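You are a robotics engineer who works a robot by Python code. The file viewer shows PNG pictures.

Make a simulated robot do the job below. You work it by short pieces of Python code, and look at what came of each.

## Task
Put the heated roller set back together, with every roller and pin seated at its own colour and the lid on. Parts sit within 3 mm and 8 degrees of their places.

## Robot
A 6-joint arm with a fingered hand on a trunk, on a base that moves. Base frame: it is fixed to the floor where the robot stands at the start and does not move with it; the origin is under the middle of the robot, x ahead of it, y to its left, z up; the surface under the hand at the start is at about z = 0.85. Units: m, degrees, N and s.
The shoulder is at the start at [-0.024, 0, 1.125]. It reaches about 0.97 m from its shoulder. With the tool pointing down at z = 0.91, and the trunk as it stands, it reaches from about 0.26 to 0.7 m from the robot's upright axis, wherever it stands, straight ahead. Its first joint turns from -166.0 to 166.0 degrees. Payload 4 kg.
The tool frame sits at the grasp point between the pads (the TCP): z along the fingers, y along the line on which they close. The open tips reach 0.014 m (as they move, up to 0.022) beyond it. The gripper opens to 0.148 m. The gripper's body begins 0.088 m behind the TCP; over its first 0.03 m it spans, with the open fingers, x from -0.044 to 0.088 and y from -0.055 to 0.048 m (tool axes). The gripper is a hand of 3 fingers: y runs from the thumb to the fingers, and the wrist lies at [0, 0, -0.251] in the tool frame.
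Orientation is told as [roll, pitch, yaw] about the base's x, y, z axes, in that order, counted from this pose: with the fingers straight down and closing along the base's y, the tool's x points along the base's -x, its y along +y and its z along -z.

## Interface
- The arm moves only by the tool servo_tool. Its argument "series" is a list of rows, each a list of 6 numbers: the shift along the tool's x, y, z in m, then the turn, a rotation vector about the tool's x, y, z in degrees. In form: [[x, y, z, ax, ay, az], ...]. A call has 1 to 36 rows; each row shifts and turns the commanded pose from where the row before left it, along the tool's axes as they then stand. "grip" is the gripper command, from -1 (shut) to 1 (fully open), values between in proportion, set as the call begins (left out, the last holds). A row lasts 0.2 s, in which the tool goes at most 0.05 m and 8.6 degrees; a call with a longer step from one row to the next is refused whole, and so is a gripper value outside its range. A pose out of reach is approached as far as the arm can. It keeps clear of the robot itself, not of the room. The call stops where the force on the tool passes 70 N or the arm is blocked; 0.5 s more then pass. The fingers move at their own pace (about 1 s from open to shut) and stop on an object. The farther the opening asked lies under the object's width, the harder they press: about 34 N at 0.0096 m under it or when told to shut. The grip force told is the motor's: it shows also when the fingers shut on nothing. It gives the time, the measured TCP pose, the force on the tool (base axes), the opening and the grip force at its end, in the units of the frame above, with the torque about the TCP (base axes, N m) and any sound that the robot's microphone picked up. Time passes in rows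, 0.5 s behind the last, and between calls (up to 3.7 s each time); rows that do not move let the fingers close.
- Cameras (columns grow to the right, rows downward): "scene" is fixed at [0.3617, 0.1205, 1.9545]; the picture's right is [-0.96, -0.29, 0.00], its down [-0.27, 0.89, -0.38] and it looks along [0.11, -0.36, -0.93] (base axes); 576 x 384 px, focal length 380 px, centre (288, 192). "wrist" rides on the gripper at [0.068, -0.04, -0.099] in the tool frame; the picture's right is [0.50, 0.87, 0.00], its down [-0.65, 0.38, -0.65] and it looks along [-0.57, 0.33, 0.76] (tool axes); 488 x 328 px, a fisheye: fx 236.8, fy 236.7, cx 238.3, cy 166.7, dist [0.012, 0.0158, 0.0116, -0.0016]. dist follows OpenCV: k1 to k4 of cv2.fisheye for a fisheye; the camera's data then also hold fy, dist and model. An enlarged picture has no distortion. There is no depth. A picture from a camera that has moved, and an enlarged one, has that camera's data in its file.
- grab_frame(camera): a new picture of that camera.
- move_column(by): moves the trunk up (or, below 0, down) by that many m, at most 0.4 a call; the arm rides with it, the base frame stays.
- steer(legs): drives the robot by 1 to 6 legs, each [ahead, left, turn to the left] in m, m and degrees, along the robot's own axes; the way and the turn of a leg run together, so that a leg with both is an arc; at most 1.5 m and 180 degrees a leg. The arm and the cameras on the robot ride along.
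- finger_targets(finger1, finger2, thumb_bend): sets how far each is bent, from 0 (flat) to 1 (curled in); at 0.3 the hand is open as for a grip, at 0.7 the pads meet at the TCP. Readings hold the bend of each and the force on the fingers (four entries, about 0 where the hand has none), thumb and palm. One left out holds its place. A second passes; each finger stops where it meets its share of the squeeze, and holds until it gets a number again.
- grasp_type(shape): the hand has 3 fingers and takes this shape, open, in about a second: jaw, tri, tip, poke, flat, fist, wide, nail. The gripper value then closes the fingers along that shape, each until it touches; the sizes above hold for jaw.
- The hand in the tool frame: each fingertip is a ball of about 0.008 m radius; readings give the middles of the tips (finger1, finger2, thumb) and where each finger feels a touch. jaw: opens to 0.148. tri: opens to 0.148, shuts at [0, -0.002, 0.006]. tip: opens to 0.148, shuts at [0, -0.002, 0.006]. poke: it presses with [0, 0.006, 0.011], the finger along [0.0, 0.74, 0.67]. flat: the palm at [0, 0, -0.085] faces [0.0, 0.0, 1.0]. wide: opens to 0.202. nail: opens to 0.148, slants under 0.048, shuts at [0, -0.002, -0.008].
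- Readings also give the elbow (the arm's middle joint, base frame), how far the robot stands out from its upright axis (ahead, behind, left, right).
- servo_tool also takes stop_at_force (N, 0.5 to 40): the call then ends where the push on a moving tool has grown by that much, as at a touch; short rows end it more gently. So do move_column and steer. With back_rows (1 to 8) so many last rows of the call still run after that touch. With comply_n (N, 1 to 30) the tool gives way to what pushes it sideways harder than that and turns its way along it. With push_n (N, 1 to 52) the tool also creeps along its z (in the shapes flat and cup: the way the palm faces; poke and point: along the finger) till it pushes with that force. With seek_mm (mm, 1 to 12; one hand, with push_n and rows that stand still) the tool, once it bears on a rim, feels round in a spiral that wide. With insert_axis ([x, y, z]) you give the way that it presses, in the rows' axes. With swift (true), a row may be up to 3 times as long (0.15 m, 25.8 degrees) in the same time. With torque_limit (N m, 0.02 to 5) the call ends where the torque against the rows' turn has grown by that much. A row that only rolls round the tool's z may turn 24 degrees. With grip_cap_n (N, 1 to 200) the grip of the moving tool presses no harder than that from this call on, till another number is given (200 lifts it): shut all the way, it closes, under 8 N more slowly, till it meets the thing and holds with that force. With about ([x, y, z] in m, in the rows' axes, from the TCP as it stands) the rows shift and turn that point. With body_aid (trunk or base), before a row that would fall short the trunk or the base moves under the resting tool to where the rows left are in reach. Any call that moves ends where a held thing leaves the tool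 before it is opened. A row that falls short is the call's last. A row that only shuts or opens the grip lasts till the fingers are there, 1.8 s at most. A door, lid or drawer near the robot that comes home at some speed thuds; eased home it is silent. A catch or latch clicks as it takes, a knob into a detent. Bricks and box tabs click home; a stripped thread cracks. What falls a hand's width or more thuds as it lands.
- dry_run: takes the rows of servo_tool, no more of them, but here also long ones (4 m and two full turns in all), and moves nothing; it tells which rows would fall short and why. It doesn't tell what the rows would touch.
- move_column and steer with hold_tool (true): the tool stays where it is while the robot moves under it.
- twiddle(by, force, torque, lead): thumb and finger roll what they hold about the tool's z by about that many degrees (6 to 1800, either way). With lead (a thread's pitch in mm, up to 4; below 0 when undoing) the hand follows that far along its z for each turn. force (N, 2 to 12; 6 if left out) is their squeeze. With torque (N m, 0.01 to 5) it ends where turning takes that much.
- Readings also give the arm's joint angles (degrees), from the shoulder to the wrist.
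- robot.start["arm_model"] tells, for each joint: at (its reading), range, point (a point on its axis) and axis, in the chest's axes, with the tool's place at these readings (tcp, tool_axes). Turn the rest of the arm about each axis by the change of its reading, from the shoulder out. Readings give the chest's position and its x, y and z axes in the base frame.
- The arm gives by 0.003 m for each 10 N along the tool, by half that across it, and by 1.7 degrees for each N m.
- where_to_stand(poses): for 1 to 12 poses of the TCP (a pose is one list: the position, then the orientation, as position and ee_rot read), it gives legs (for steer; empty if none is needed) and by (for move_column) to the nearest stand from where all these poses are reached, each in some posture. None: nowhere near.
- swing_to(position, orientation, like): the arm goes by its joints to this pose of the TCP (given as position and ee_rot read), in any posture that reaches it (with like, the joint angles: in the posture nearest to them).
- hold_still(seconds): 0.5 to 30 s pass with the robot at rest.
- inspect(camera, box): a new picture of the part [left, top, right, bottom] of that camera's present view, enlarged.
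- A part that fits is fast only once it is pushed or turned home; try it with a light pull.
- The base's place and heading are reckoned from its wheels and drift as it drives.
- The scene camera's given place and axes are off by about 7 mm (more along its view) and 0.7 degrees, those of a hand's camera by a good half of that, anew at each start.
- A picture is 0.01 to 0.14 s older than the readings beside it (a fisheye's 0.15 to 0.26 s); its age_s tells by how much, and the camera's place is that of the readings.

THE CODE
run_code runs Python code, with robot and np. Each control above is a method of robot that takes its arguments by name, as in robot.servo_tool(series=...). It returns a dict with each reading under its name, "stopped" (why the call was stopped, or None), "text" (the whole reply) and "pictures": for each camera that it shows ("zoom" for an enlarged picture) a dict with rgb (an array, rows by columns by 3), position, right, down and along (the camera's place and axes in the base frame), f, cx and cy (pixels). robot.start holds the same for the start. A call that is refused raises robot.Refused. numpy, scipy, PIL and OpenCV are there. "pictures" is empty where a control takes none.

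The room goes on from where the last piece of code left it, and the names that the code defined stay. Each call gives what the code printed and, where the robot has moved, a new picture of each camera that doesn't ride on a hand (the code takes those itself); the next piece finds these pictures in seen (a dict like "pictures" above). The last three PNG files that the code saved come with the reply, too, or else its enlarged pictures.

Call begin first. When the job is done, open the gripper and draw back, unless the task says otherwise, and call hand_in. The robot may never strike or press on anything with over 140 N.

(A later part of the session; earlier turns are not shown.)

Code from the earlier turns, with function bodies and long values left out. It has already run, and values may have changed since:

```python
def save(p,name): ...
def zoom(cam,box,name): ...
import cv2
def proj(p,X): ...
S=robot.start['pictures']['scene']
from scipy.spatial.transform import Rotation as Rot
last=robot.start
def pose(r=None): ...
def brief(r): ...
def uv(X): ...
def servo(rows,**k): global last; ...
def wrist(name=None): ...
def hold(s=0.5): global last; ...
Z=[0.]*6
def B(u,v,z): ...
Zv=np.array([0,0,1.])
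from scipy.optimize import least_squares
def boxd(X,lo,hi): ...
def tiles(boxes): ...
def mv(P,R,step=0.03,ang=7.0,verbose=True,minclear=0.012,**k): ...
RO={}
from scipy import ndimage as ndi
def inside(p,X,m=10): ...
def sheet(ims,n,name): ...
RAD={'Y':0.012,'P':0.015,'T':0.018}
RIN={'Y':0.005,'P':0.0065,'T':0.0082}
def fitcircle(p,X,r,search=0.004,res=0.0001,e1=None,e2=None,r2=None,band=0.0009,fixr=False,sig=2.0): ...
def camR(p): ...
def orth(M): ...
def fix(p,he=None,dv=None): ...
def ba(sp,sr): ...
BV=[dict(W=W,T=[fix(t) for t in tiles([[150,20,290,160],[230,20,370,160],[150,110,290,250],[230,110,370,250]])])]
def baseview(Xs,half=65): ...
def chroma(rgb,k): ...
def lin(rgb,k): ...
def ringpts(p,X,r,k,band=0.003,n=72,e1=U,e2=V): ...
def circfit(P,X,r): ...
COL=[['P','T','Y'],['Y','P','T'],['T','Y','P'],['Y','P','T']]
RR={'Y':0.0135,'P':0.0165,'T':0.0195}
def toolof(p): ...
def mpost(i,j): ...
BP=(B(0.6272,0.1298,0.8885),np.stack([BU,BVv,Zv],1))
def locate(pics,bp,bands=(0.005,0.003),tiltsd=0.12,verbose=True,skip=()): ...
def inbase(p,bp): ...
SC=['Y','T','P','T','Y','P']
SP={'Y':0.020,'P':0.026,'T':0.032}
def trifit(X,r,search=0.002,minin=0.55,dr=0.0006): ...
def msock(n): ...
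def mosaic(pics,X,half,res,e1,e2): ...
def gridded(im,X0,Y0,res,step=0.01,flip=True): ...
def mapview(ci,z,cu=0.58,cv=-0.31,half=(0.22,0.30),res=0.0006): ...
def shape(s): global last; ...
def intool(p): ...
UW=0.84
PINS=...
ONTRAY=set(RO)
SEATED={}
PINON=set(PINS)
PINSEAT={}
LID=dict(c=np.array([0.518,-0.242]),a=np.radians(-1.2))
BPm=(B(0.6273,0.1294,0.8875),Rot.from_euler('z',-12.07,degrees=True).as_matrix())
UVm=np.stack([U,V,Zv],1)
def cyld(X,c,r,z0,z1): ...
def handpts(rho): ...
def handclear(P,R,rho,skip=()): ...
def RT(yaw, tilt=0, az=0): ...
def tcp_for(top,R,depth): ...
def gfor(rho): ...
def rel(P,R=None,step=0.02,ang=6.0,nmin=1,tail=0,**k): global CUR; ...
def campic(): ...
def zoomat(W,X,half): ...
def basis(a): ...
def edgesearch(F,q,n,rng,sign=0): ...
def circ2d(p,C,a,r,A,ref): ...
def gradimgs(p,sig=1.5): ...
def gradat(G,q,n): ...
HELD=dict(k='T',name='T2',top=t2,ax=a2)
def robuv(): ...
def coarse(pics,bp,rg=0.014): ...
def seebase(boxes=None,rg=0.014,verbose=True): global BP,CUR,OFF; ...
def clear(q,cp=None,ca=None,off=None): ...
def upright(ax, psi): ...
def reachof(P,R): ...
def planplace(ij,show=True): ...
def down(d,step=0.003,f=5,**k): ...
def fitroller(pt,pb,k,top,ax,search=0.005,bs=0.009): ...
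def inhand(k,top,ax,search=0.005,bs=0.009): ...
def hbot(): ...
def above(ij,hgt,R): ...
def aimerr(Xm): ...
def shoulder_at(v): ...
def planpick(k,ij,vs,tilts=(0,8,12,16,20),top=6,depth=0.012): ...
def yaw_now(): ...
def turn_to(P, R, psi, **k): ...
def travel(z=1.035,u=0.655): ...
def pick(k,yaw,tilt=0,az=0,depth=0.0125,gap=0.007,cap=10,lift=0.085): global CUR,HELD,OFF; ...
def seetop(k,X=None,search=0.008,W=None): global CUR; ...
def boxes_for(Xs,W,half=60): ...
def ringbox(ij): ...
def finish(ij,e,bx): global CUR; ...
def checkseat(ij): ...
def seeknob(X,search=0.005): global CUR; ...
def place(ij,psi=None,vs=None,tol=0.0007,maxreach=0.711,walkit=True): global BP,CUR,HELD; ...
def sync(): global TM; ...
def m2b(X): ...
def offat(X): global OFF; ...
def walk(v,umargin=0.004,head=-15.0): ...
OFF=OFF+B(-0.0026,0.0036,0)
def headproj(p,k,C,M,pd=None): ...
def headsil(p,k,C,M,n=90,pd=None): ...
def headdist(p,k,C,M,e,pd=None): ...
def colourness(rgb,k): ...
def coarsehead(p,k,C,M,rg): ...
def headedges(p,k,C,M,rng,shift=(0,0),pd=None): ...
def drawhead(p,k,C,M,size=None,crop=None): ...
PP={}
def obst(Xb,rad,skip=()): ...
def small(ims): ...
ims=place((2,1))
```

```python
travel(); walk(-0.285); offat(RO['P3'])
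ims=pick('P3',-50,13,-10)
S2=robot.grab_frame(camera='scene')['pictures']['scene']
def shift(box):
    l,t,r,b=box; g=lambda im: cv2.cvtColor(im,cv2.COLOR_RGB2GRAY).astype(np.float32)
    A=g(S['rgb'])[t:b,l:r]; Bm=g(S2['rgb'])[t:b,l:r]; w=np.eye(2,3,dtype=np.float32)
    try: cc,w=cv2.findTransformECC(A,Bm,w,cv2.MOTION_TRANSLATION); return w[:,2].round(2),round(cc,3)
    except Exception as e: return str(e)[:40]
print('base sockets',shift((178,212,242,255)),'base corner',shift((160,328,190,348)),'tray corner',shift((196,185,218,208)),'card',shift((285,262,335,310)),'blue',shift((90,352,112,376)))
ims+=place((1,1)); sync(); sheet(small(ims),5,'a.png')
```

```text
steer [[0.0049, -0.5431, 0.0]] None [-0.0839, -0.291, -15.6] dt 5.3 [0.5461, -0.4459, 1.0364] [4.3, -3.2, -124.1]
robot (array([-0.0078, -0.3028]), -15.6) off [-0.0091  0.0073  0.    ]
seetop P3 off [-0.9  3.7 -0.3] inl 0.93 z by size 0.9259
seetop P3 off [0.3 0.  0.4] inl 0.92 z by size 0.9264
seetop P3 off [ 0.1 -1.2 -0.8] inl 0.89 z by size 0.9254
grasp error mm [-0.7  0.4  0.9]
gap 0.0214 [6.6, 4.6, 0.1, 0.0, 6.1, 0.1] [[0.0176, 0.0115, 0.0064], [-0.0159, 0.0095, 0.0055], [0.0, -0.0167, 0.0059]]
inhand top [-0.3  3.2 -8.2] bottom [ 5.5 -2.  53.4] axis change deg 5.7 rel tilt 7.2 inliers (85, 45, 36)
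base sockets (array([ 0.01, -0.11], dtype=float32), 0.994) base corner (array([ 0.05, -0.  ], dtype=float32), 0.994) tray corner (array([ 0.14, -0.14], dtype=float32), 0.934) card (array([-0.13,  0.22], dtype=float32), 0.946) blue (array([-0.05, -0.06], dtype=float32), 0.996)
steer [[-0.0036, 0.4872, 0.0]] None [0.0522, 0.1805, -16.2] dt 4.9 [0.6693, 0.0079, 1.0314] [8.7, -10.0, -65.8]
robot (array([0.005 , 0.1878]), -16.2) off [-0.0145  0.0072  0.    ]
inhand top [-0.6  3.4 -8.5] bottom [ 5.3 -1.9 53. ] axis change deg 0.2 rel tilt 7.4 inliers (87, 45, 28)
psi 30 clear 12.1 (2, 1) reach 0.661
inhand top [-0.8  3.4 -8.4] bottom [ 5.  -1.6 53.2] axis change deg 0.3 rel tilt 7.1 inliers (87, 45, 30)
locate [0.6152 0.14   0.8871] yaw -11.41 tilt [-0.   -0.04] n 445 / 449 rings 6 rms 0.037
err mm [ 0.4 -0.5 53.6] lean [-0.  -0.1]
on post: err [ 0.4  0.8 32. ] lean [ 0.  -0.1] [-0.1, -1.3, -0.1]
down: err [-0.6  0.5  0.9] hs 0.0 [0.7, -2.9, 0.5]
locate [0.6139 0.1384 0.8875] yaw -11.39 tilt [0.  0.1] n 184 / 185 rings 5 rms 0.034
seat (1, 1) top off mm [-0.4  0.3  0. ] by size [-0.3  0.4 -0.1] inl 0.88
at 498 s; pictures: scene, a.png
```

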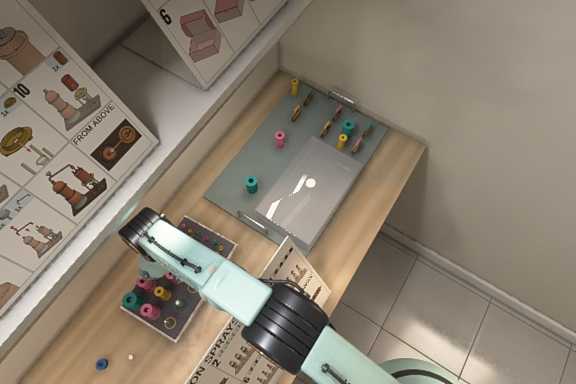

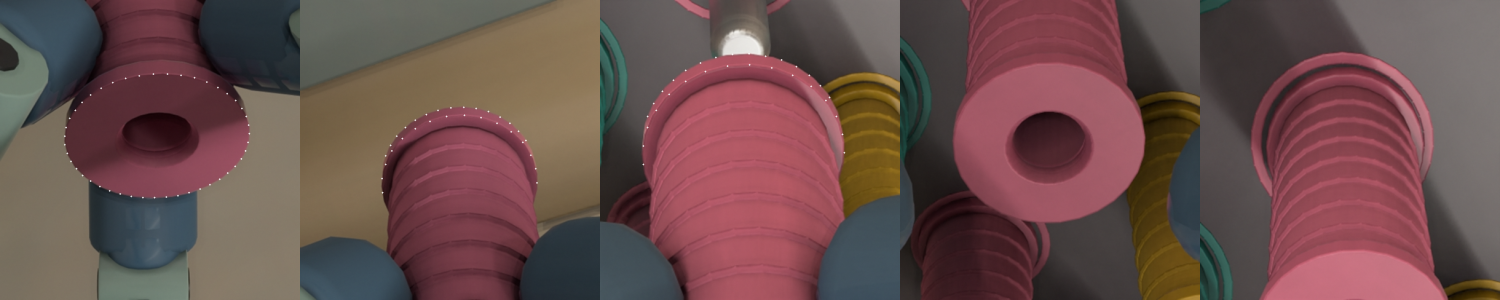

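```python
o=planpick('T1',(0,1),-0.12,tilts=(0,6),top=3); b=o[0][1]
travel(); walk(-0.12); offat(RO['T1'])
ims=pick('T1',b['yaw'],b['tilt'],b['az']); ims+=place((0,1)); sync(); sheet(small(ims),5,'a.png')
```

```text
T1 {'yaw': -50, 'tilt': 0, 'az': 0, 'c': 21, 'w': 'lid', 'reach': 0.663, 'cplace': 11}
T1 {'yaw': -60, 'tilt': 0, 'az': 0, 'c': 16, 'w': 'lid', 'reach': 0.663, 'cplace': 11}
T1 {'yaw': -40, 'tilt': 0, 'az': 0, 'c': 27, 'w': 'lid', 'reach': 0.663, 'cplace': 11}
steer [[-0.0002, -0.3065, 0.0]] None [-0.0309, -0.115, -16.4] dt 3.1 [0.5931, -0.2722, 1.0363] [4.6, -5.5, 15.1]
robot (array([-0.0009, -0.1191]), -16.4) off [-0.0104  0.0094  0.    ]
seetop T1 off [ 1.2  0.4 -0.8] inl 0.88 z by size 0.9252
seetop T1 off [ 0.2 -1.  -0.1] inl 0.9 z by size 0.9251
seetop T1 off [-0.9  1.5  0.6] inl 0.93 z by size 0.926
grasp error mm [-0.1 -1.3 -0.2]
seetop T1 off [ 0.7 -1.7 -0.7] inl 0.94 z by size 0.9251
grasp error mm [-1.1  0.   0.7]
gap 0.0279 [8.9, 9.4, 0.0, 0.1, 8.3, 0.1] [[0.0177, 0.0099, 0.0063], [-0.018, 0.0101, 0.007], [0.0007, -0.0224, 0.0055]]
inhand top [-0.8 -0.4 -6.3] bottom [-0.2 -1.3 55.7] axis change deg 1.0 rel tilt 0.9 inliers (87, 41, 30)
steer [[-0.0097, 0.252, 0.0]] None [0.0334, 0.1361, -16.6] dt 3.0 [0.6542, -0.0278, 1.035] [-0.1, 0.0, -64.7]
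robot (array([-0.002 ,  0.1401]), -16.6) off [-0.0134  0.0094  0.    ]
inhand top [-0.4 -0.6 -6.5] bottom [-0.7 -0.9 55.5] axis change deg 0.8 rel tilt 0.4 inliers (83, 32, 39)
psi 10 clear 11.3 (1, 2) reach 0.686
inhand top [-0.5 -0.4 -6. ] bottom [-1.6 -0.9 55.9] axis change deg 0.7 rel tilt 1.0 inliers (85, 37, 32)
locate [0.6124 0.1397 0.8878] yaw -11.31 tilt [-0.01 -0.02] n 361 / 365 rings 5 rms 0.03
err mm [-0.3  0.  53.4] lean [-0.3  0.2]
on post: err [-0.9 -0.1 33.6] lean [-0.2  0.2] [0.6, -0.3, -0.8]
down: err [-0.4  0.6 -0.3] hs 0.0 [1.8, -0.4, -1.0]
locate [0.6127 0.1398 0.8865] yaw -11.27 tilt [0.01 0.03] n 140 / 141 rings 3 rms 0.034
seat (0, 1) top off mm [-0.3  0.5  0. ] by size [-0.1  0.6 -0.4] inl 0.91
at 539 s; pictures: scene, a.png
```

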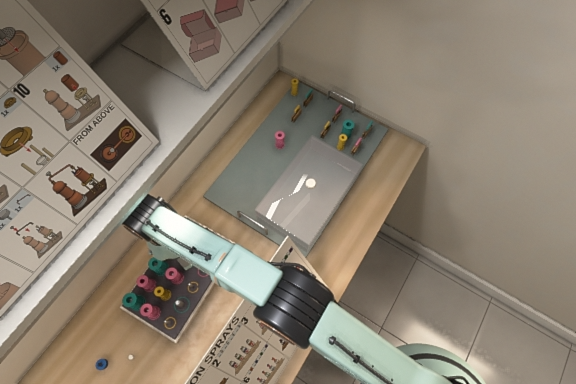

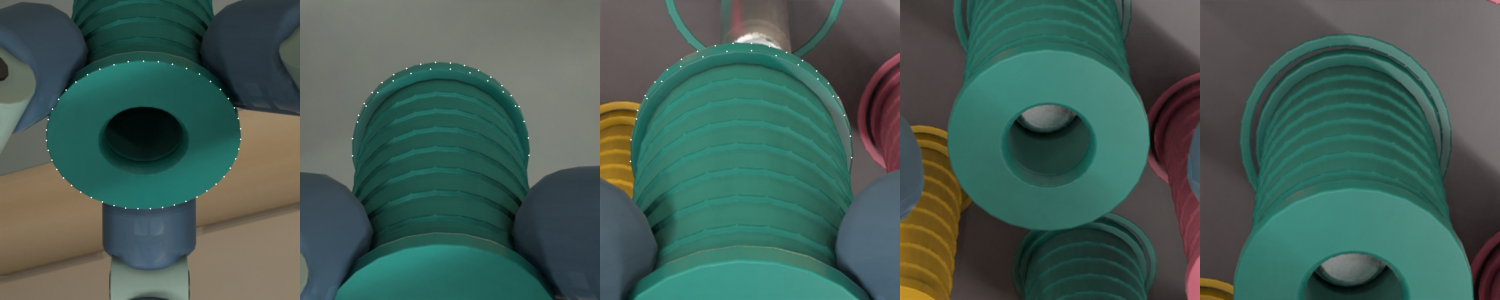

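```python
travel(); walk(-0.298); offat(RO['Y4'])
R=RT(-50,20,-30); print(handclear(tcp_for(RO['Y4'],R,0.013),R,0.027,skip=('Y4',)),reachof(tcp_for(RO['Y4'],R,0.013)+OFF+Zv*0.1,R))
ims=pick('Y4',-50,20,-30,depth=0.0135); sheet(ims,2,'a.png'); zoom('scene',[270,65,390,155],'b.png')
```

```text
steer [[0.0125, -0.4364, 0.0]] None [-0.0828, -0.2916, -16.2] dt 4.6 [0.5486, -0.449, 1.0335] [0.6, 1.2, -4.4]
robot (array([-0.0066, -0.3031]), -16.2) off [-0.0086  0.0109  0.    ]
(0.01528352366801818, 't2') 0.6985448956679895
seetop Y4 off [-1.  -2.2 -0.6] inl 0.9 z by size 0.9255
seetop Y4 off [ 0.8 -1.2  0.2] inl 1.0 z by size 0.9257
seetop Y4 off [-2.7  1.5 -0.4] inl 0.83 z by size 0.9252
grasp error mm [-1.1  1.4  1.2]
seetop Y4 off [ 1.  -1.3 -0.6] inl 0.82 z by size 0.9245
grasp error mm [-0.3  0.4 -0.4]
gap 0.0157 [8.1, 6.7, 0.0, 0.0, 8.0, 0.0] [[0.0139, 0.0088, 0.0061], [-0.0111, 0.0065, 0.0049], [0.0001, -0.0151, 0.0061]]
inhand top [  2.6  -1.9 -10.3] bottom [ 27.3 -16.9  44.5] axis change deg 9.3 rel tilt 27.8 inliers (36, 11, 24)
at 560 s; pictures: scene, a.png, b.png
```

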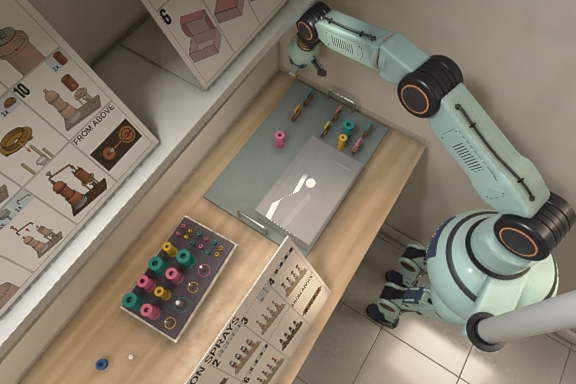

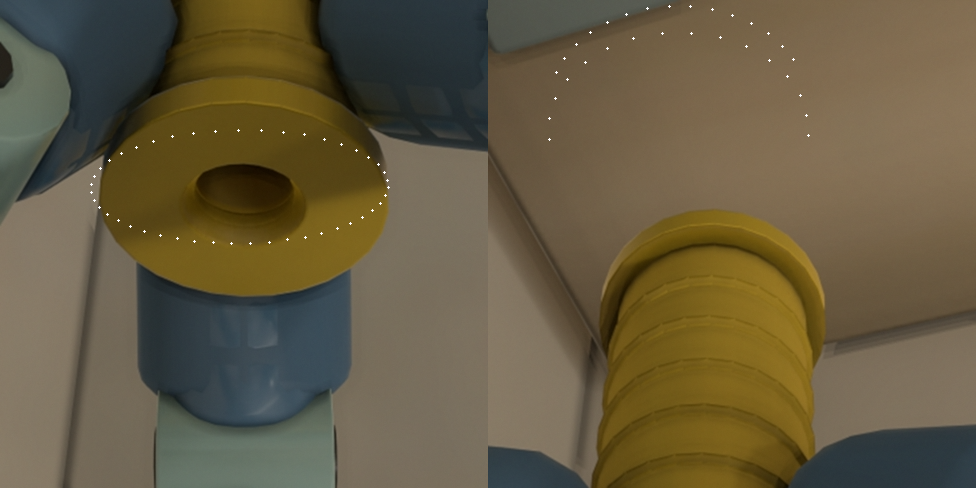

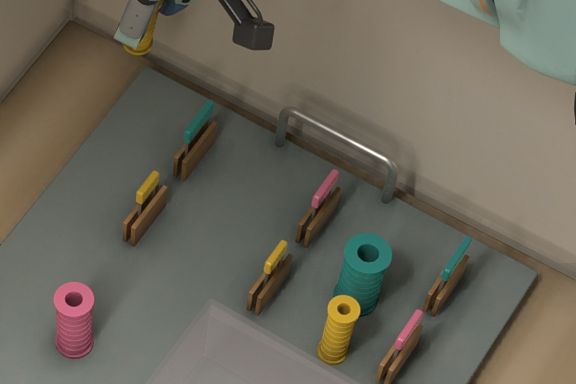

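```python
a0=np.array([0.11,-0.07,1]); a0/=np.linalg.norm(a0)
t,a,ims=inhand('Y',np.array([0,0.001,-0.008]),a0); HELD.update(top=t,ax=a); sheet(ims,2,'a.png')
```

```text
inhand top [ 0.2 -0.3 -8.7] bottom [ 8.7 -2.2 52.7] axis change deg 2.7 rel tilt 8.1 inliers (80, 45, 46)
at 560 s; pictures: a.png
```

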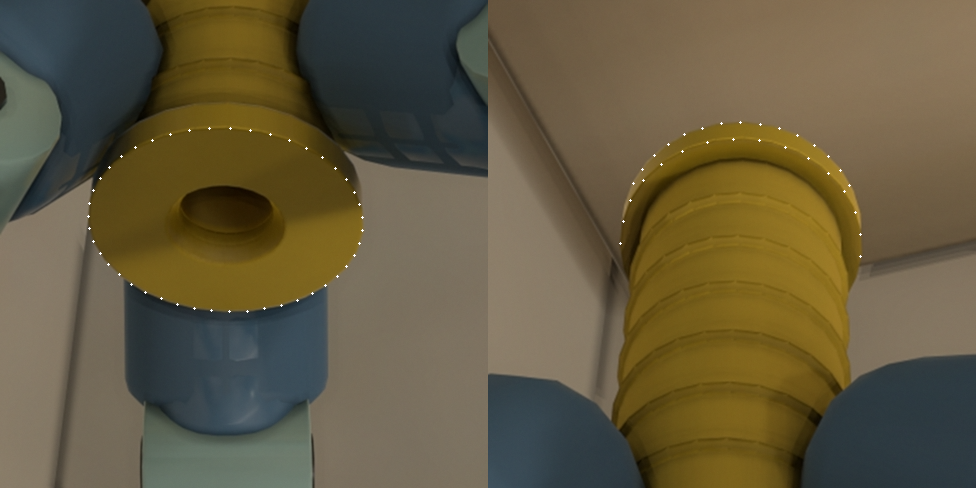

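```python
def locate(pics,bp,bands=(0.005,0.003),tiltsd=0.12,verbose=True,skip=()):
    O,M=bp; y0=np.arctan2(M[1,0],M[0,0])
    for band in bands:
        obs=[]
        for p in pics:
            for i in range(4):
                for j in range(3):
                    if (i,j) in skip: continue
                    X=O+M@mpost(i,j);k=COL[i][j]
                    if not inside(p,X,-40): continue
                    P=ringpts(p,X,RR[k],k,band=band if (i,j) not in SEATED else 0.0018,e1=M[:,0],e2=M[:,1])
                    if len(P)<8: continue
                    for Q in P: obs.append(np.r_[p['position'],Q-p['position'],mpost(i,j)[:2],RR[k],i*3+j])
        obs=np.array(obs)
        if len(obs)<35: raise RuntimeError('too few ring points')
        c0=O+M@np.r_[obs[:,6:8].mean(0),0]
        def pm(x):
            Q=Rot.from_rotvec(x[3:]).as_matrix(); return c0+Q@(O-c0)+x[:3],Q@M
        def res(x,raw=False):
            O2,M2=pm(x); c=(obs[:,:3]-O2)@M2; d=obs[:,3:6]@M2
            Q=c+d*(-c[:,2]/d[:,2])[:,None]
            e=np.linalg.norm(Q[:,:2]-obs[:,6:8],axis=1)-obs[:,8]
            if raw: return e
            return np.r_[e/0.00015,M2[:2,2]/np.radians(tiltsd)*1.0,(np.arctan2(M2[1,0],M2[0,0])-y0)/np.radians(0.3)]
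        so=least_squares(res,np.zeros(6),loss='soft_l1',x_scale=0.001)
        so=least_squares(res,so.x,loss='cauchy',x_scale=0.001)
        e=res(so.x,True); O,M=pm(so.x)
    good=np.abs(e)<0.0003
    if verbose or good.mean()<0.85: print('locate',uv(O),'yaw',np.degrees(np.arctan2(M[1,0],M[0,0])).round(2),'tilt',np.degrees(M[:2,2]).round(2),'n',good.sum(),'/',len(e),'rings',len(set(obs[good,9])),'rms',(e[good].std()*1000).round(3))
    if good.sum()<30 or abs(O[2]-0.8877)>0.004: raise RuntimeError('doubtful base fit')
    return O,M
ims=place((3,0)); sheet(small(ims),3,'a.png')
```

```text
steer [[-0.0131, 0.5748, 0.0]] None [0.0669, 0.277, -15.6] dt 5.5 [0.6912, 0.1212, 1.0329] [7.1, -18.6, -65.4]
robot (array([-0.0051,  0.2849]), -15.6) off [-0.0165  0.0108  0.    ]
inhand top [-0.1 -0.1 -9. ] bottom [ 9.1 -2.4 52.3] axis change deg 0.7 rel tilt 8.8 inliers (74, 44, 27)
psi -70 clear 14.2 (3, 1) reach 0.601
inhand top [-0.4 -0.1 -8.9] bottom [ 9.4 -2.4 52.3] axis change deg 0.5 rel tilt 9.3 inliers (76, 45, 33)
locate [0.611  0.1425 0.8869] yaw -11.0 tilt [ 0.   -0.16] n 303 / 303 rings 5 rms 0.034
err mm [ 0.3 -2.  53.5] lean [ 0.1 -0.4]
err mm [-0.2  0.4 54.2] lean [ 0.1 -0.4]
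on post: err [-0.   0.9 32.8] lean [ 0.1 -0.4] [0.9, -0.4, -0.2]
down: err [ 0.3 -0.1 -0.7] hs 0.0 [0.2, -0.4, 2.6]
locate [0.6121 0.1422 0.8885] yaw -11.03 tilt [-0.05 -0.02] n 100 / 101 rings 4 rms 0.034
seat (3, 0) top off mm [ 0.5 -0.2  0. ] by size [ 0.8 -0.5 -0.5] inl 0.84
at 585 s; pictures: scene, a.png
```

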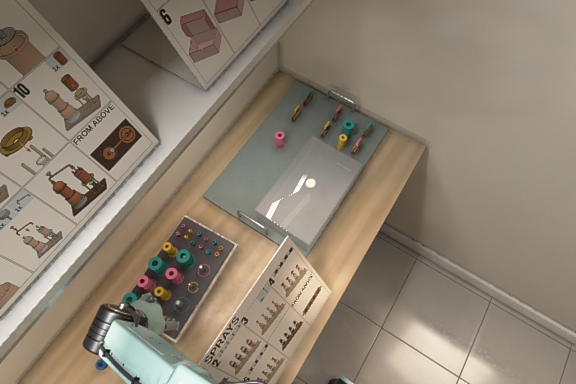

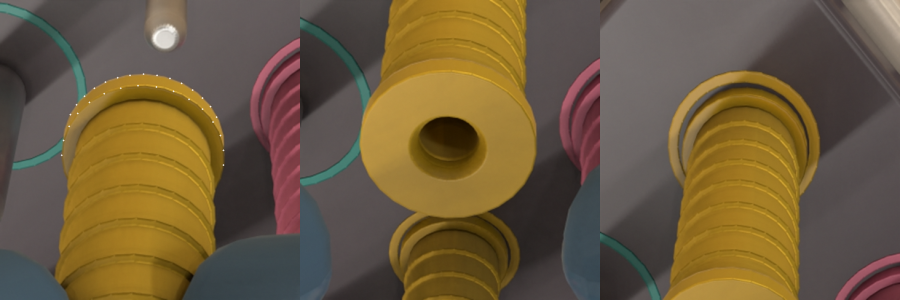

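```python
sync()
planpick('T3',(2,0),-0.28,tilts=(0,6),top=5); planpick('Y2',(1,0),-0.28,tilts=(0,6),top=3);
```

```text
T3 {'yaw': -10, 'tilt': 0, 'az': 0, 'c': 13, 'w': 'p1', 'reach': 0.552, 'cplace': 14}
T3 {'yaw': -130, 'tilt': 0, 'az': 0, 'c': 13, 'w': 'p1', 'reach': 0.552, 'cplace': 14}
T3 {'yaw': -10, 'tilt': 6, 'az': 90, 'c': 14, 'w': 'p1', 'reach': 0.562, 'cplace': 13}
T3 {'yaw': -90, 'tilt': 0, 'az': 0, 'c': 12, 'w': 'Y2', 'reach': 0.552, 'cplace': 14}
T3 {'yaw': -130, 'tilt': 6, 'az': 90, 'c': 14, 'w': 'p1', 'reach': 0.562, 'cplace': 13}
Y2 {'yaw': -40, 'tilt': 6, 'az': 90, 'c': 8, 'w': 'lid', 'reach': 0.536, 'cplace': 16}
Y2 {'yaw': -40, 'tilt': 6, 'az': 120, 'c': 7, 'w': 'lid', 'reach': 0.547, 'cplace': 16}
Y2 {'yaw': -160, 'tilt': 6, 'az': 90, 'c': 8, 'w': 'lid', 'reach': 0.536, 'cplace': 15}
at 585 s; pictures: none, as the robot has not moved
```

```python
travel(); walk(-0.27); offat(RO['T3'])
ims=pick('T3',-10,0,0,lift=0.1); ims+=place((2,0)); sync(); sheet(small(ims),5,'a.png')
planpick('Y2',(1,0),-0.27,tilts=(0,6),top=4);
```

```text
steer [[0.011, -0.553, 0.0]] None [-0.0695, -0.2397, -15.2] dt 5.3 [0.5589, -0.4059, 1.0332] [2.2, -9.3, -84.3]
robot (array([-0.0068, -0.2495]), -15.2) off [-0.008   0.0134  0.    ]
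seetop T3 off [-2.6  0.1 -1.7] inl 0.98 z by size 0.9241
seetop T3 off [0.7 1.1 0.8] inl 0.93 z by size 0.9252
seetop T3 off [-0.6 -0.2  0.3] inl 0.96 z by size 0.9256
grasp error mm [ 0.1 -0.6  1. ]
gap 0.0264 [8.8, 8.5, 0.1, 0.1, 8.5, 0.1] [[0.0193, 0.0117, 0.0066], [-0.0188, 0.01, 0.0058], [0.0001, -0.0199, 0.0058]]
inhand top [-0.4  1.5 -8.1] bottom [-0.7  1.4 53.9] axis change deg 0.0 rel tilt 0.3 inliers (86, 40, 38)
steer [[-0.0038, 0.4867, 0.0]] None [0.0592, 0.2455, -15.2] dt 4.7 [0.6826, 0.0878, 1.0306] [0.0, 0.4, -24.4]
robot (array([-0.0046,  0.2525]), -15.2) off [-0.0171  0.0133  0.    ]
inhand top [-0.5  2.1 -8.2] bottom [-1.   1.8 53.8] axis change deg 0.2 rel tilt 0.5 inliers (82, 44, 21)
psi -110 clear 12.1 (1, 0) reach 0.617
inhand top [-0.9  2.6 -8. ] bottom [-0.5  1.5 54. ] axis change deg 1.1 rel tilt 1.1 inliers (62, 40, 35)
locate [0.6064 0.1422 0.8884] yaw -11.14 tilt [0.1  0.24] n 206 / 208 rings 5 rms 0.044
err mm [ 0.7  0.4 53. ] lean [0.3 0.2]
err mm [-0.2 -0.2 52.9] lean [0.3 0.3]
on post: err [-0.6  0.3 32.8] lean [0.3 0.1] [1.0, 0.8, -0.1]
Traceback (most recent call last):
  File "code60", line 26, in place
    return ims[1:]+finish(ij,e,bx)
                   ~~~~~~^^^^^^^^^
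  File "code48", line 56, in finish
    ps=seebase(bx,rg=0.005,verbose=False); e,a=aimerr(mpost(*ij)); print('down: err',(e*1000).round(1),'hs',hs,last['wrist_force'])
  File "code42", line 23, in seebase
    BP=locate(ps,bp,bands=(0.004,0.003),verbose=verbose); CUR=toolof(W)
  File "code73", line 15, in locate
    if len(obs)<35: raise RuntimeError('too few ring points')
                    ^^^^^^^^^^^^^^^^^^^^^^^^^^^^^^^^^^^^^^^^^
RuntimeError: too few ring points
at 626 s; pictures: scene, 1092_zoom.png, 1096_zoom.png, 1100_zoom.png
```

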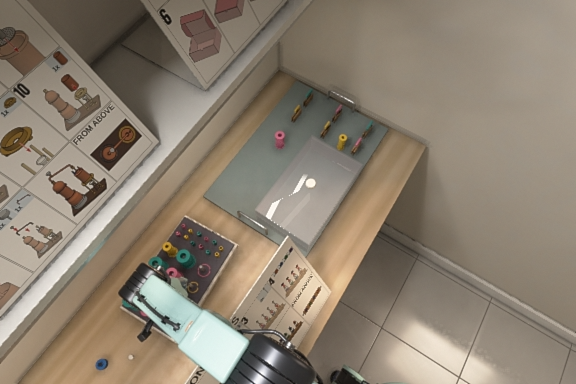

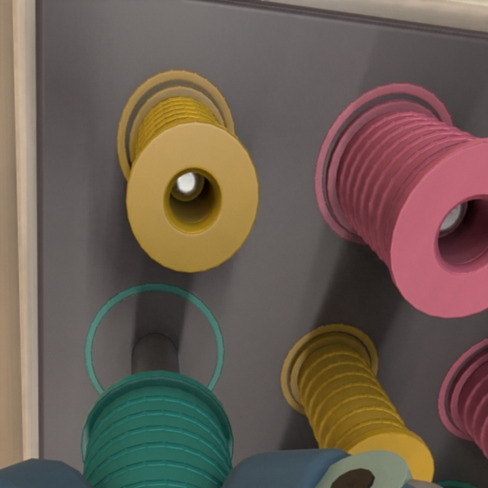

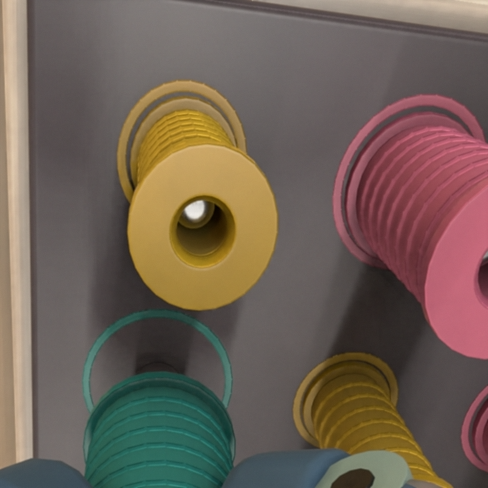

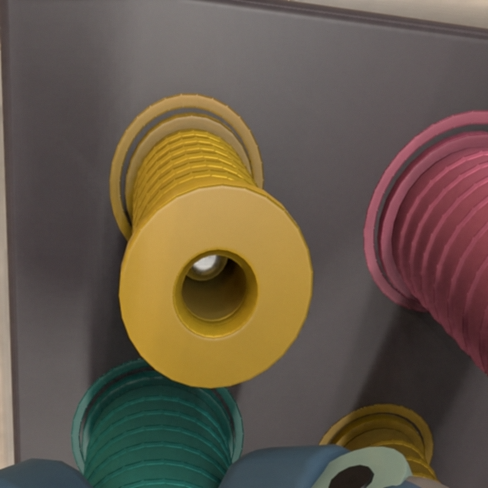

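```python
print(brief(last)); CUR=pose()
r=down(0.003,0.001,f=3); print(brief(r))
servo([Z]*3,grip=gfor(RAD['T']+0.012))
CUR=pose(); rel(CUR[0]+[0,0,0.022],step=0.005); rel(CUR[0]+[0,0,0.035]); hold(); SEATED[2,0]='T3'
ps=seebase([[150,0,280,130],[200,60,330,190]],rg=0.004); ims=checkseat((2,0)); sheet(small([p['rgb'] for p in ps]+ims),4,'a.png'); sync()
planpick('Y2',(1,0),-0.27,tilts=(0,6),top=4);
```

```text
{'stopped': None, 'position': [0.641, 0.0899, 0.9418], 'ee_rot': [1.2, -0.1, -125.0], 'wrist_force': [1.0, -0.4, -0.8], 'finger_gap': 0.0266, 'grip_force': 10.1, 'joint angles': [-0.8, 46.1, 0.0, 78.5, -0.7, 50.3, 20.7]}
STOPPED stopped in row 4: the force on the tool changed by as much as was asked; the commanded pose now lies on the row's line, as far along as the tool got
{'stopped': "stopped in row 4: the force on the tool changed by as much as was asked; the commanded pose now lies on the row's line, as far along as the tool got", 'position': [0.6415, 0.0895, 0.9415], 'ee_rot': [1.1, -0.1, -125.0], 'wrist_force': [0.9, -0.5, 2.3], 'finger_gap': 0.0265, 'grip_force': 10.4, 'joint angles': [-0.7, 46.2, 0.0, 78.3, -0.7, 50.3, 20.6]}
locate [0.606  0.1429 0.8876] yaw -11.03 tilt [0.1  0.05] n 159 / 160 rings 5 rms 0.041
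seat (2, 0) top off mm [ 0.2 -0.6  0. ] by size [ 0.3 -1.4 -1.6] inl 0.69
Y2 {'yaw': -10, 'tilt': 0, 'az': 0, 'c': 14, 'w': 'lid', 'reach': 0.53, 'cplace': 10}
Y2 {'yaw': 0, 'tilt': 0, 'az': 0, 'c': 14, 'w': 'p1', 'reach': 0.53, 'cplace': 10}
Y2 {'yaw': -120, 'tilt': 0, 'az': 0, 'c': 14, 'w': 'p1', 'reach': 0.53, 'cplace': 10}
Y2 {'yaw': -130, 'tilt': 0, 'az': 0, 'c': 14, 'w': 'lid', 'reach': 0.53, 'cplace': 10}
at 632 s; pictures: scene, a.png
```

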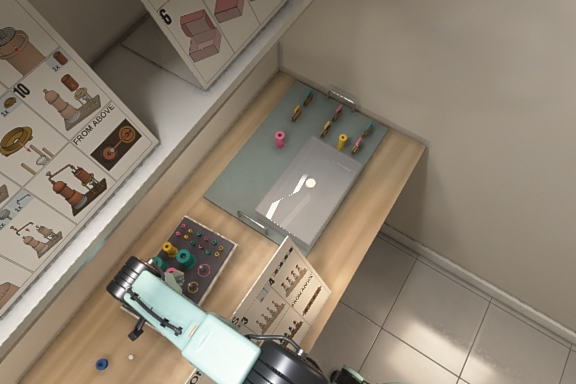

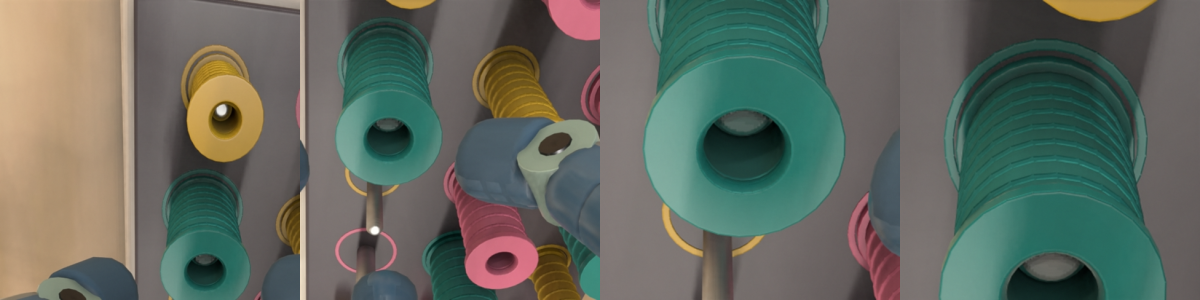

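```python
def finish(ij,e,bx):
    global CUR
    k=HELD['k']
    r=down(e[2]-0.033,0.002); hold()
    ps=seebase(bx,rg=0.003,verbose=False); e,a=aimerr(mpost(*ij)); print('on post: err',(e*1000).round(1),'lean',a.round(1),last['wrist_force'])
    if r['stopped']: save(ps[0],'a.png'); raise RuntimeError('stopped on entering')
    print('room at the seat',handclear(above(ij,0,CUR[1])-OFF,CUR[1],RAD[k]+0.011,skip=(ij,)))
    cor=-(e*[1,1,0])*0.5; z0=CUR[0][2]
    r=rel(CUR[0]+BP[1]@(cor+[0,0,-(e[2]+0.0015)]),step=0.003,stop_at_force=4); hold()
    left=e[2]-(z0-pose()[0][2]); print('left mm',round(left*1000,1),last['wrist_force'])
    if left>0.004: raise RuntimeError('not down')
    servo([Z]*3,grip=gfor(RAD[k]+0.012))
    rel(CUR[0]+[0,0,0.022],step=0.005); rel(CUR[0]+[0,0,0.03]); hold()
    SEATED[ij]=HELD['name']
    seebase(bx,rg=0.004); return checkseat(ij)
travel(); walk(-0.25); offat(RO['Y2'])
ims=pick('Y2',-5,0,0,lift=0.1)
offat(B(0.63,0.18,0)); BP=(m2b(BPm[0]),BP[1]); planplace((1,0)); sheet(ims,2,'a.png')
```

```text
steer [[-0.0, -0.4998, 0.0]] None [-0.0749, -0.2325, -15.7] dt 4.7 [0.5467, -0.4002, 1.0349] [1.2, -0.1, -125.3]
robot (array([-0.0139, -0.2439]), -15.7) off [-0.0145  0.0141  0.    ]
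seetop Y2 off [-1.3 -1.9 -0.3] inl 0.98 z by size 0.926
seetop Y2 off [ 0.1 -1.6 -0.2] inl 0.99 z by size 0.9257
seetop Y2 off [ 0.3  0.8 -0.2] inl 0.99 z by size 0.9254
grasp error mm [ 0.2 -0.2  0.8]
gap 0.0152 [8.4, 9.1, 0.1, 0.0, 8.9, 0.0] [[0.0133, 0.0074, 0.0061], [-0.014, 0.0095, 0.0051], [-0.0002, -0.0141, 0.006]]
inhand top [-1.9  1.6 -9. ] bottom [-1.1  0.2 53. ] axis change deg 1.4 rel tilt 1.5 inliers (89, 45, 38)
-210: 5 0.778 | -200: -0 0.778 | -190: -4 0.778 | -180: -6 0.778 | -170: -6 0.777 | -160: -5 0.776 | -150: -3 0.775 | -140: -2 0.774 | -130: 1 0.773 | -120: 6 0.771 | -110: 11 0.770 | -100: 6 0.768 | -90: 1 0.767 | -80: -3 0.765 | -70: -5 0.764 | -60: -5 0.763 | -50: -4 0.762 | -40: -1 0.761 | -30: 0 0.761 | -20: 1 0.761 | -10: 2 0.761 | 0: 6 0.761 | 10: 10 0.762 | 20: 10 0.763 | 30: 6 0.764 | 40: 2 0.765 | 50: -1 0.766 | 60: -2 0.768
at 653 s; pictures: scene, a.png
```

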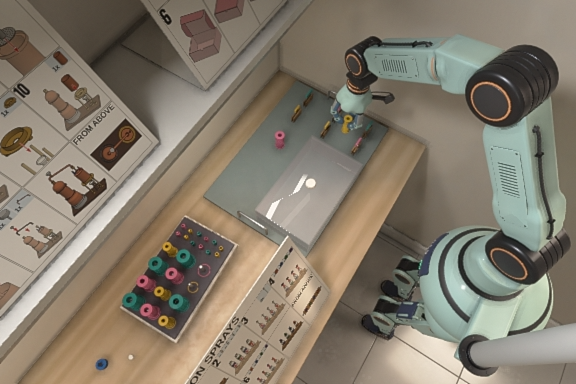

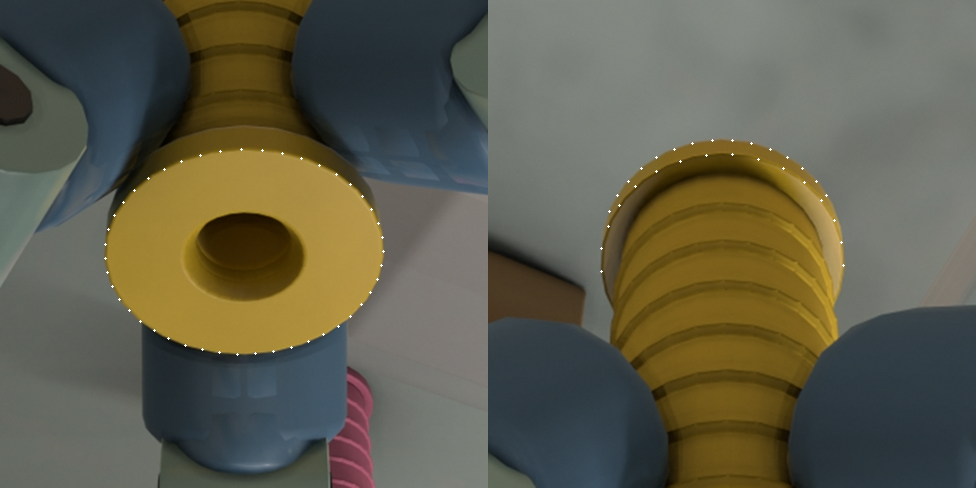

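```python
ims=place((1,0),psi=15); sync(); sheet(small(ims),3,'a.png')
```

```text
steer [[-0.0052, 0.4284, 0.0]] None [0.0359, 0.1769, -15.7] dt 4.2 [0.6595, 0.0221, 1.0341] [0.0, -0.2, -19.7]
robot (array([-0.0099,  0.1802]), -15.7) off [-0.0223  0.0141  0.    ]
inhand top [-1.4  1.6 -8.8] bottom [-2.3 -0.6 53.2] axis change deg 1.7 rel tilt 2.2 inliers (79, 44, 36)
inhand top [-1.1  0.9 -8.6] bottom [-3.2  0.6 53.4] axis change deg 2.1 rel tilt 2.0 inliers (85, 44, 14)
locate [0.607  0.1404 0.8874] yaw -11.12 tilt [-0.02  0.07] n 213 / 215 rings 4 rms 0.042
err mm [ 0.4  1.5 55.8] lean [-0.   0.3]
err mm [ 0.3  0.3 53.2] lean [0.  0.3]
on post: err [-0.6  1.1 33.3] lean [-0.   0.3] [0.2, -0.4, -0.6]
room at the seat (0.011036254834841582, (1, 1))
left mm -1.7 [-1.5, 0.0, 2.2]
locate [0.606  0.1415 0.8875] yaw -11.09 tilt [-0.  0.] n 63 / 64 rings 1 rms 0.033
seat (1, 0) top off mm [-0.  -0.5  0. ] by size [ 0.5 -0.1 -1.2] inl 0.86
at 676 s; pictures: scene, a.png
```

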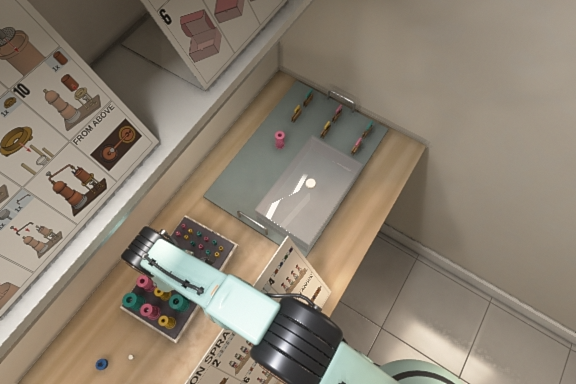

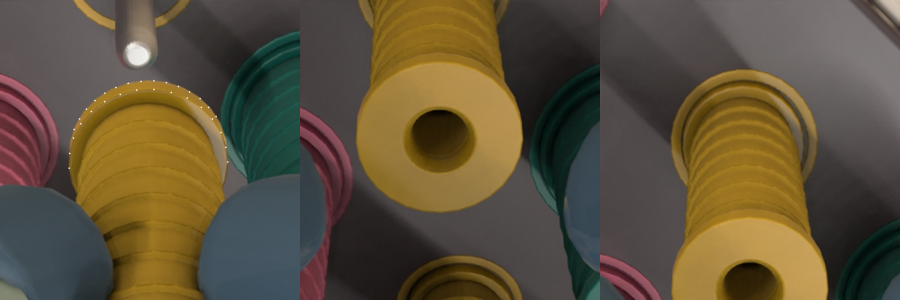

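```python
def socks():
    return [(n,msock(n)+[0,s*SP[SC[n]]/2,0]) for n in range(6) for s in (-1,1) if n not in PINSEAT]
def coarse(pics,bp,rg=0.014):
    O,M=bp; A=np.linspace(0,2*np.pi,36,endpoint=False); D=np.cos(A)[:,None]*M[:,0]+np.sin(A)[:,None]*M[:,1]
    s=np.arange(-rg,rg+1e-9,0.0006); SH_=s[None,:,None]*M[:,0]+s[:,None,None]*M[:,1]; tot=0
    for p in pics:
        L={k:np.clip(lin(cv2.GaussianBlur(p['rgb'],(0,0),1.2),k),0,None) for k in 'YPT'}
        def at(k,X,r,D=D):
            q=proj(p,X+SH_[:,:,None,:]+D*r); return ndi.map_coordinates(L[k],[q[...,1],q[...,0]],order=1)
        for i in range(4):
            for j in range(3):
                X=O+M@mpost(i,j);k=COL[i][j]
                if not inside(p,X,0): continue
                v=[np.minimum(at(k,X,RR[k]+dr),45) for dr in (0,0.0025,-0.0025 if (i,j) not in SEATED else -0.0012)]
                tot=tot+np.clip(v[0]-np.maximum(v[1],v[2]),0,25).sum(-1)
        for n,Xm in socks():
            X=O+M@Xm
            if not inside(p,X,10): continue
            v=[at(SC[n],X,r,D[::2]) for r in (0.0041,0.0060,0.001)]
            tot=tot+np.clip(v[0]-np.maximum(v[1],v[2]),-10,25).sum(-1)
    iy,ix=np.unravel_index(np.argmax(tot),tot.shape)
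    return O+SH_[iy,ix],M
def locate(pics,bp,bands=(0.004,0.003),tiltsd=0.12,verbose=True,skip=()):
    O,M=bp; y0=np.arctan2(M[1,0],M[0,0])
    for it,band in enumerate(bands):
        obs=[]; so_=[]
        for p in pics:
            for i in range(4):
                for j in range(3):
                    X=O+M@mpost(i,j);k=COL[i][j]
                    if not inside(p,X,-40): continue
                    P=ringpts(p,X,RR[k],k,band=band if (i,j) not in SEATED else 0.0018,e1=M[:,0],e2=M[:,1])
                    if len(P)<8: continue
                    for Q in P: obs.append(np.r_[p['position'],Q-p['position'],mpost(i,j)[:2],RR[k],i*3+j])
            for n,Xm in socks():
                X=O+M@Xm
                if not inside(p,X,0.0055*p['f']/np.linalg.norm(X-p['position'])): continue
                f=fitcircle(p,X,0.005,search=0.0015 if it==0 else 0.0006,res=0.00007,band=0.0005,sig=2.5,e1=M[:,0],e2=M[:,1])
                if f and f['inl']>0.7 and abs(f['r']-0.005)<0.00028: so_.append(np.r_[p['position'],f['C']-p['position'],Xm])
        obs=np.array(obs).reshape(-1,10); so_=np.array(so_).reshape(-1,9)
        if len(obs)<35 and len(so_)<3: raise RuntimeError('too few base points')
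        c0=O+M@np.r_[np.r_[obs[:,6:8],np.repeat(so_[:,6:8],10,0)].mean(0),0]
        def pm(x):
            Q=Rot.from_rotvec(x[3:]).as_matrix(); return c0+Q@(O-c0)+x[:3],Q@M
        def res(x,raw=False):
            O2,M2=pm(x); c=(obs[:,:3]-O2)@M2; d=obs[:,3:6]@M2
            Q=c+d*(-c[:,2]/d[:,2])[:,None]
            e=np.linalg.norm(Q[:,:2]-obs[:,6:8],axis=1)-obs[:,8]
            c=(so_[:,:3]-O2)@M2; d=so_[:,3:6]@M2; e2=(c+d*((so_[:,8]-c[:,2])/d[:,2])[:,None]-so_[:,6:9])[:,:2].ravel()
            if raw: return e,e2
            return np.r_[e/0.00015,np.repeat(e2,4)/0.00015,M2[:2,2]/np.radians(tiltsd),(np.arctan2(M2[1,0],M2[0,0])-y0)/np.radians(0.3)]
        so=least_squares(res,np.zeros(6),loss='soft_l1',x_scale=0.001)
        so=least_squares(res,so.x,loss='cauchy',x_scale=0.001)
        e,e2=res(so.x,True); O,M=pm(so.x)
    good=np.abs(e)<0.0003; g2=(np.abs(e2).reshape(-1,2).max(1)<0.0003)
    if verbose: print('locate',uv(O),'yaw',np.degrees(np.arctan2(M[1,0],M[0,0])).round(2),'tilt',np.degrees(M[:2,2]).round(2),'ring pts',good.sum(),'/',len(e),'sockets',g2.sum(),'/',len(g2),'rms',(e2.std()*1000).round(3) if len(e2) else None)
    if (good.sum()<30 and g2.sum()<3) or abs(O[2]-0.8877)>0.004: raise RuntimeError('doubtful base fit')
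    return O,M
for b in (BV[0],BV[4]): locate(b['T'],coarse(b['T'],(b['bp'][0]+B(.004,-.005,0),b['bp'][1])))
travel(); walk(-0.27); offat(RO['P1'])
ims=pick('P1',-40,0,0)
offat(B(0.63,0.13,0)); BP=(m2b(BPm[0]),BP[1]); planplace((0,0)); sheet(ims,2,'a.png')
```

```text
locate [0.6265 0.1301 0.8882] yaw -12.1 tilt [0.07 0.14] ring pts 1503 / 1509 sockets 14 / 14 rms 0.065
locate [0.6286 0.1286 0.8875] yaw -12.02 tilt [-0.17  0.09] ring pts 747 / 750 sockets 16 / 16 rms 0.08
steer [[0.0083, -0.4485, 0.0]] None [-0.0745, -0.2583, -15.4] dt 4.4 [0.5492, -0.4206, 1.0373] [0.6, 1.9, 0.3]
robot (array([-0.007 , -0.2687]), -15.4) off [-0.0145  0.0128  0.    ]
seetop P1 off [ 2.5 -2.   0.1] inl 0.9 z by size 0.9264
seetop P1 off [-0.9  0.  -0.5] inl 0.94 z by size 0.9258
seetop P1 off [ 0.9 -0.5 -0.2] inl 0.88 z by size 0.9255
grasp error mm [-0.7  1.   0.1]
seetop P1 off [-0.5 -0.1  0.1] inl 0.83 z by size 0.9257
grasp error mm [ 1.6  0.9 -0.5]
gap 0.0204 [8.5, 8.5, 0.0, 0.0, 9.2, 0.1] [[0.0147, 0.0086, 0.0052], [-0.0168, 0.0102, 0.0058], [-0.0005, -0.0169, 0.0061]]
inhand top [-2.2  0.7 -6.8] bottom [-1.3  1.5 55.2] axis change deg 1.4 rel tilt 1.1 inliers (84, 44, 40)
-210: 11 0.749 | -200: 6 0.750 | -190: 2 0.751 | -180: -1 0.752 | -170: -4 0.753 | -160: -7 0.754 | -150: -9 0.754 | -140: -7 0.755 | -130: -4 0.755 | -120: 1 0.755 | -110: 7 0.755 | -100: 13 0.754 | -90: 7 0.754 | -80: 2 0.753 | -70: -2 0.752 | -60: -3 0.752 | -50: -2 0.751 | -40: -3 0.749 | -30: -4 0.748 | -20: -4 0.747 | -10: -1 0.746 | 0: 3 0.745 | 10: 7 0.744 | 20: 12 0.744 | 30: 10 0.743 | 40: 5 0.743 | 50: 2 0.742 | 60: 1 0.742
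at 698 s; pictures: scene, a.png
```

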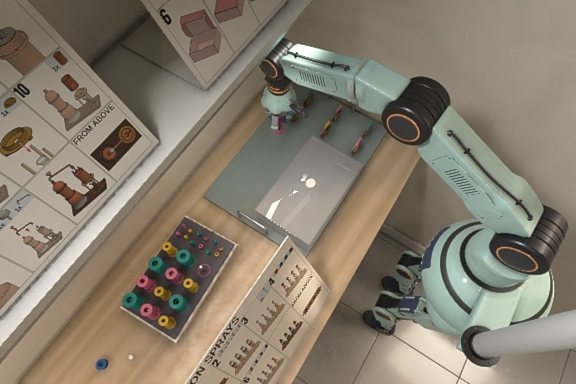

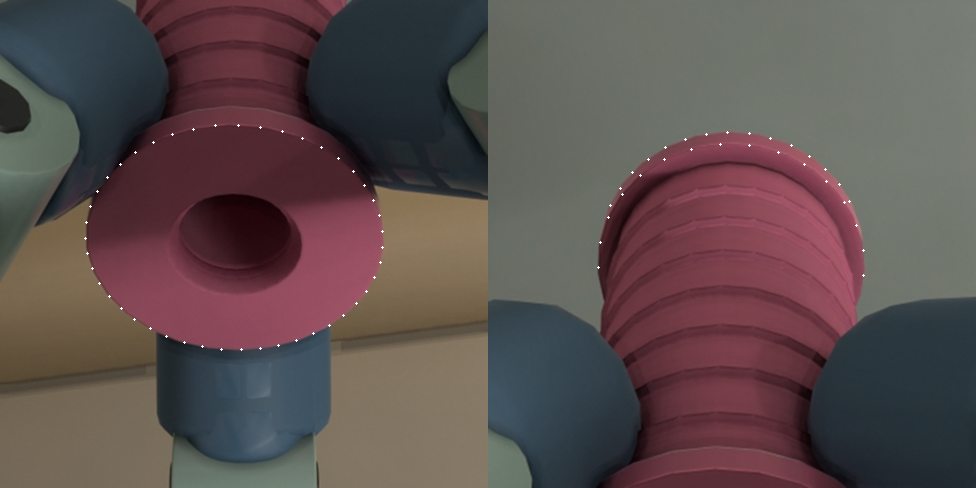

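```python
ims=place((0,0),psi=20); sync(); sheet(small(ims),3,'a.png')
```

```text
steer [[-0.0093, 0.3996, 0.0]] None [0.0198, 0.1346, -15.2] dt 4.5 [0.6461, -0.0295, 1.0338] [0.3, -0.1, -54.4]
robot (array([-0.0148,  0.1352]), -15.2) off [-0.0213  0.0127  0.    ]
inhand top [-1.5  0.7 -6.8] bottom [-2.3  0.3 55.2] axis change deg 1.9 rel tilt 0.8 inliers (76, 45, 26)
inhand top [-2.   0.6 -7. ] bottom [-2.2  0.1 55. ] axis change deg 0.6 rel tilt 0.5 inliers (87, 45, 17)
locate [0.6047 0.143  0.8882] yaw -11.01 tilt [-0.02 -0.17] ring pts 133 / 133 sockets 10 / 11 rms 0.106
err mm [-1.8 -0.3 53.2] lean [ 0.3 -0.1]
err mm [ 1.4  0.2 52.9] lean [ 0.2 -0. ]
err mm [ 1.4  0.2 52.9] lean [ 0.2 -0. ]
err mm [-0.1 -0.5 53.2] lean [0.2 0. ]
on post: err [-1.   1.1 33.8] lean [0.3 0.1] [0.5, 0.0, -0.1]
room at the seat (0.0107755251257917, (0, 1))
STOPPED stopped in row 12: the force on the tool changed by as much as was asked; the commanded pose now lies on the row's line, as far along as the tool got
left mm -0.2 [3.6, 1.0, 0.9]
Traceback (most recent call last):
  File "code60", line 26, in place
    return ims[1:]+finish(ij,e,bx)
                   ~~~~~~^^^^^^^^^
  File "code77", line 15, in finish
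    seebase(bx,rg=0.004); return checkseat(ij)
    ~~~~~~~^^^^^^^^^^^^^
  File "code42", line 23, in seebase
    BP=locate(ps,bp,bands=(0.004,0.003),verbose=verbose); CUR=toolof(W)
  File "code79", line 41, in locate
    if len(obs)<35 and len(so_)<3: raise RuntimeError('too few base points')
                                   ^^^^^^^^^^^^^^^^^^^^^^^^^^^^^^^^^^^^^^^^^
RuntimeError: too few base points
at 724 s; pictures: scene, 1247_zoom.png, 1251_zoom.png, 1259_zoom.png
```

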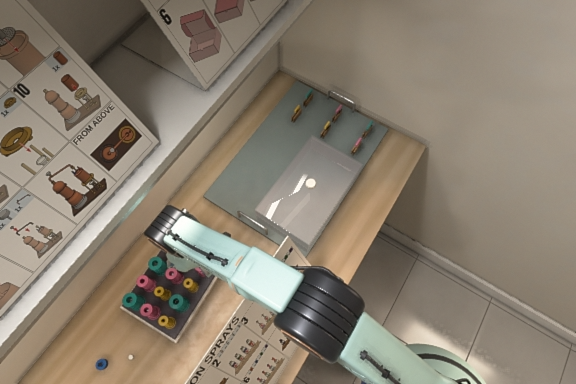

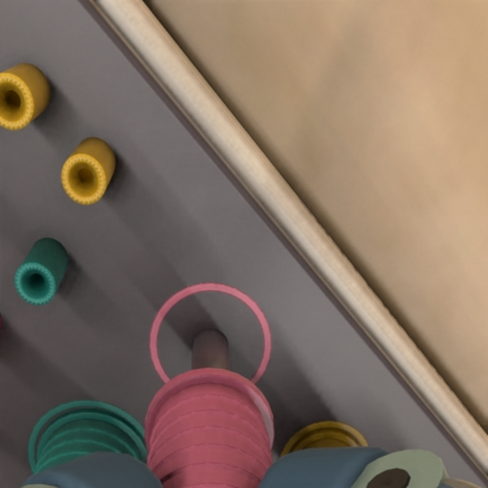

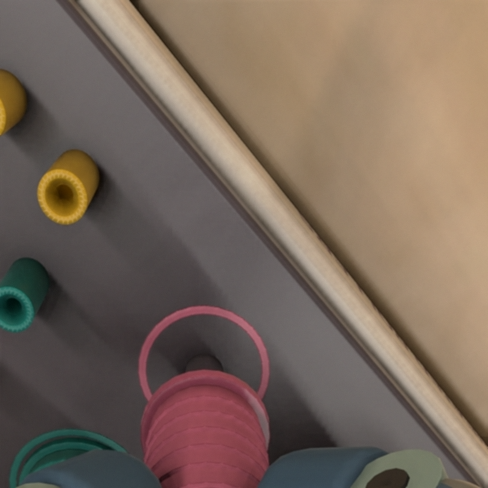

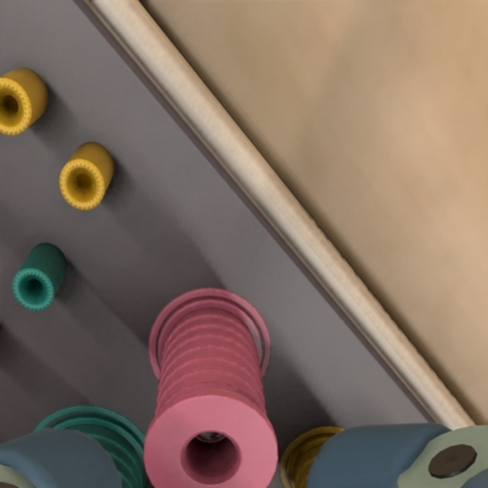

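```python
ps=seebase([[110,0,240,130]],rg=0.004); checkseat((0,0)); sync()
servo([Z],grip=1)
mv(m2b(B(0.675,0.12,1.04)),RT(45,6)); hold()
W=campic(); ps=seebase([[130,0,260,130],[220,0,350,130]],rg=0.006)
ps+= [fix(t) for t in tiles([[140,70,260,190],[220,70,340,190]])]
for i in range(4):
    for j in range(3):
        Xm=mpost(i,j)+[0,0,0.0617]; k=COL[i][j]; best=None
        for p in ps:
            q=inbase(p,BP)
            if not inside(q,Xm,40): continue
            f=fitcircle(q,Xm,RAD[k],search=0.004,r2=RIN[k])
            if f and (best is None or f['inl']>best['inl']): best=f
        if best: print((i,j),k,((best['C']-Xm)*1000).round(1)[:2],round(best['r']*1000,2),round(best['inl'],2))
wrist('a.png')
```

```text
locate [0.6056 0.1418 0.887 ] yaw -10.91 tilt [-0.01 -0.  ] ring pts 0 / 0 sockets 10 / 10 rms 0.056
seat (0, 0) top off mm [-0.1 -0.1  0. ] by size [-0.  -0.  -0.3] inl 0.89
locate [0.6047 0.143  0.8875] yaw -11.05 tilt [-0.08 -0.06] ring pts 33 / 33 sockets 14 / 14 rms 0.065
(0, 0) P [-0.3 -0.2] 14.92 0.99
(0, 1) T [-0.3  0.5] 17.87 1.0
(0, 2) Y [-0.1 -0. ] 11.95 0.89
(1, 0) Y [-0.  -0.2] 12.01 0.93
(1, 1) P [-0.3  0.4] 14.95 0.98
(1, 2) T [-0.  -0.6] 17.91 0.92
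(2, 0) T [ 0.1 -0.2] 17.9 0.86
at 727 s; pictures: scene, a.png
```

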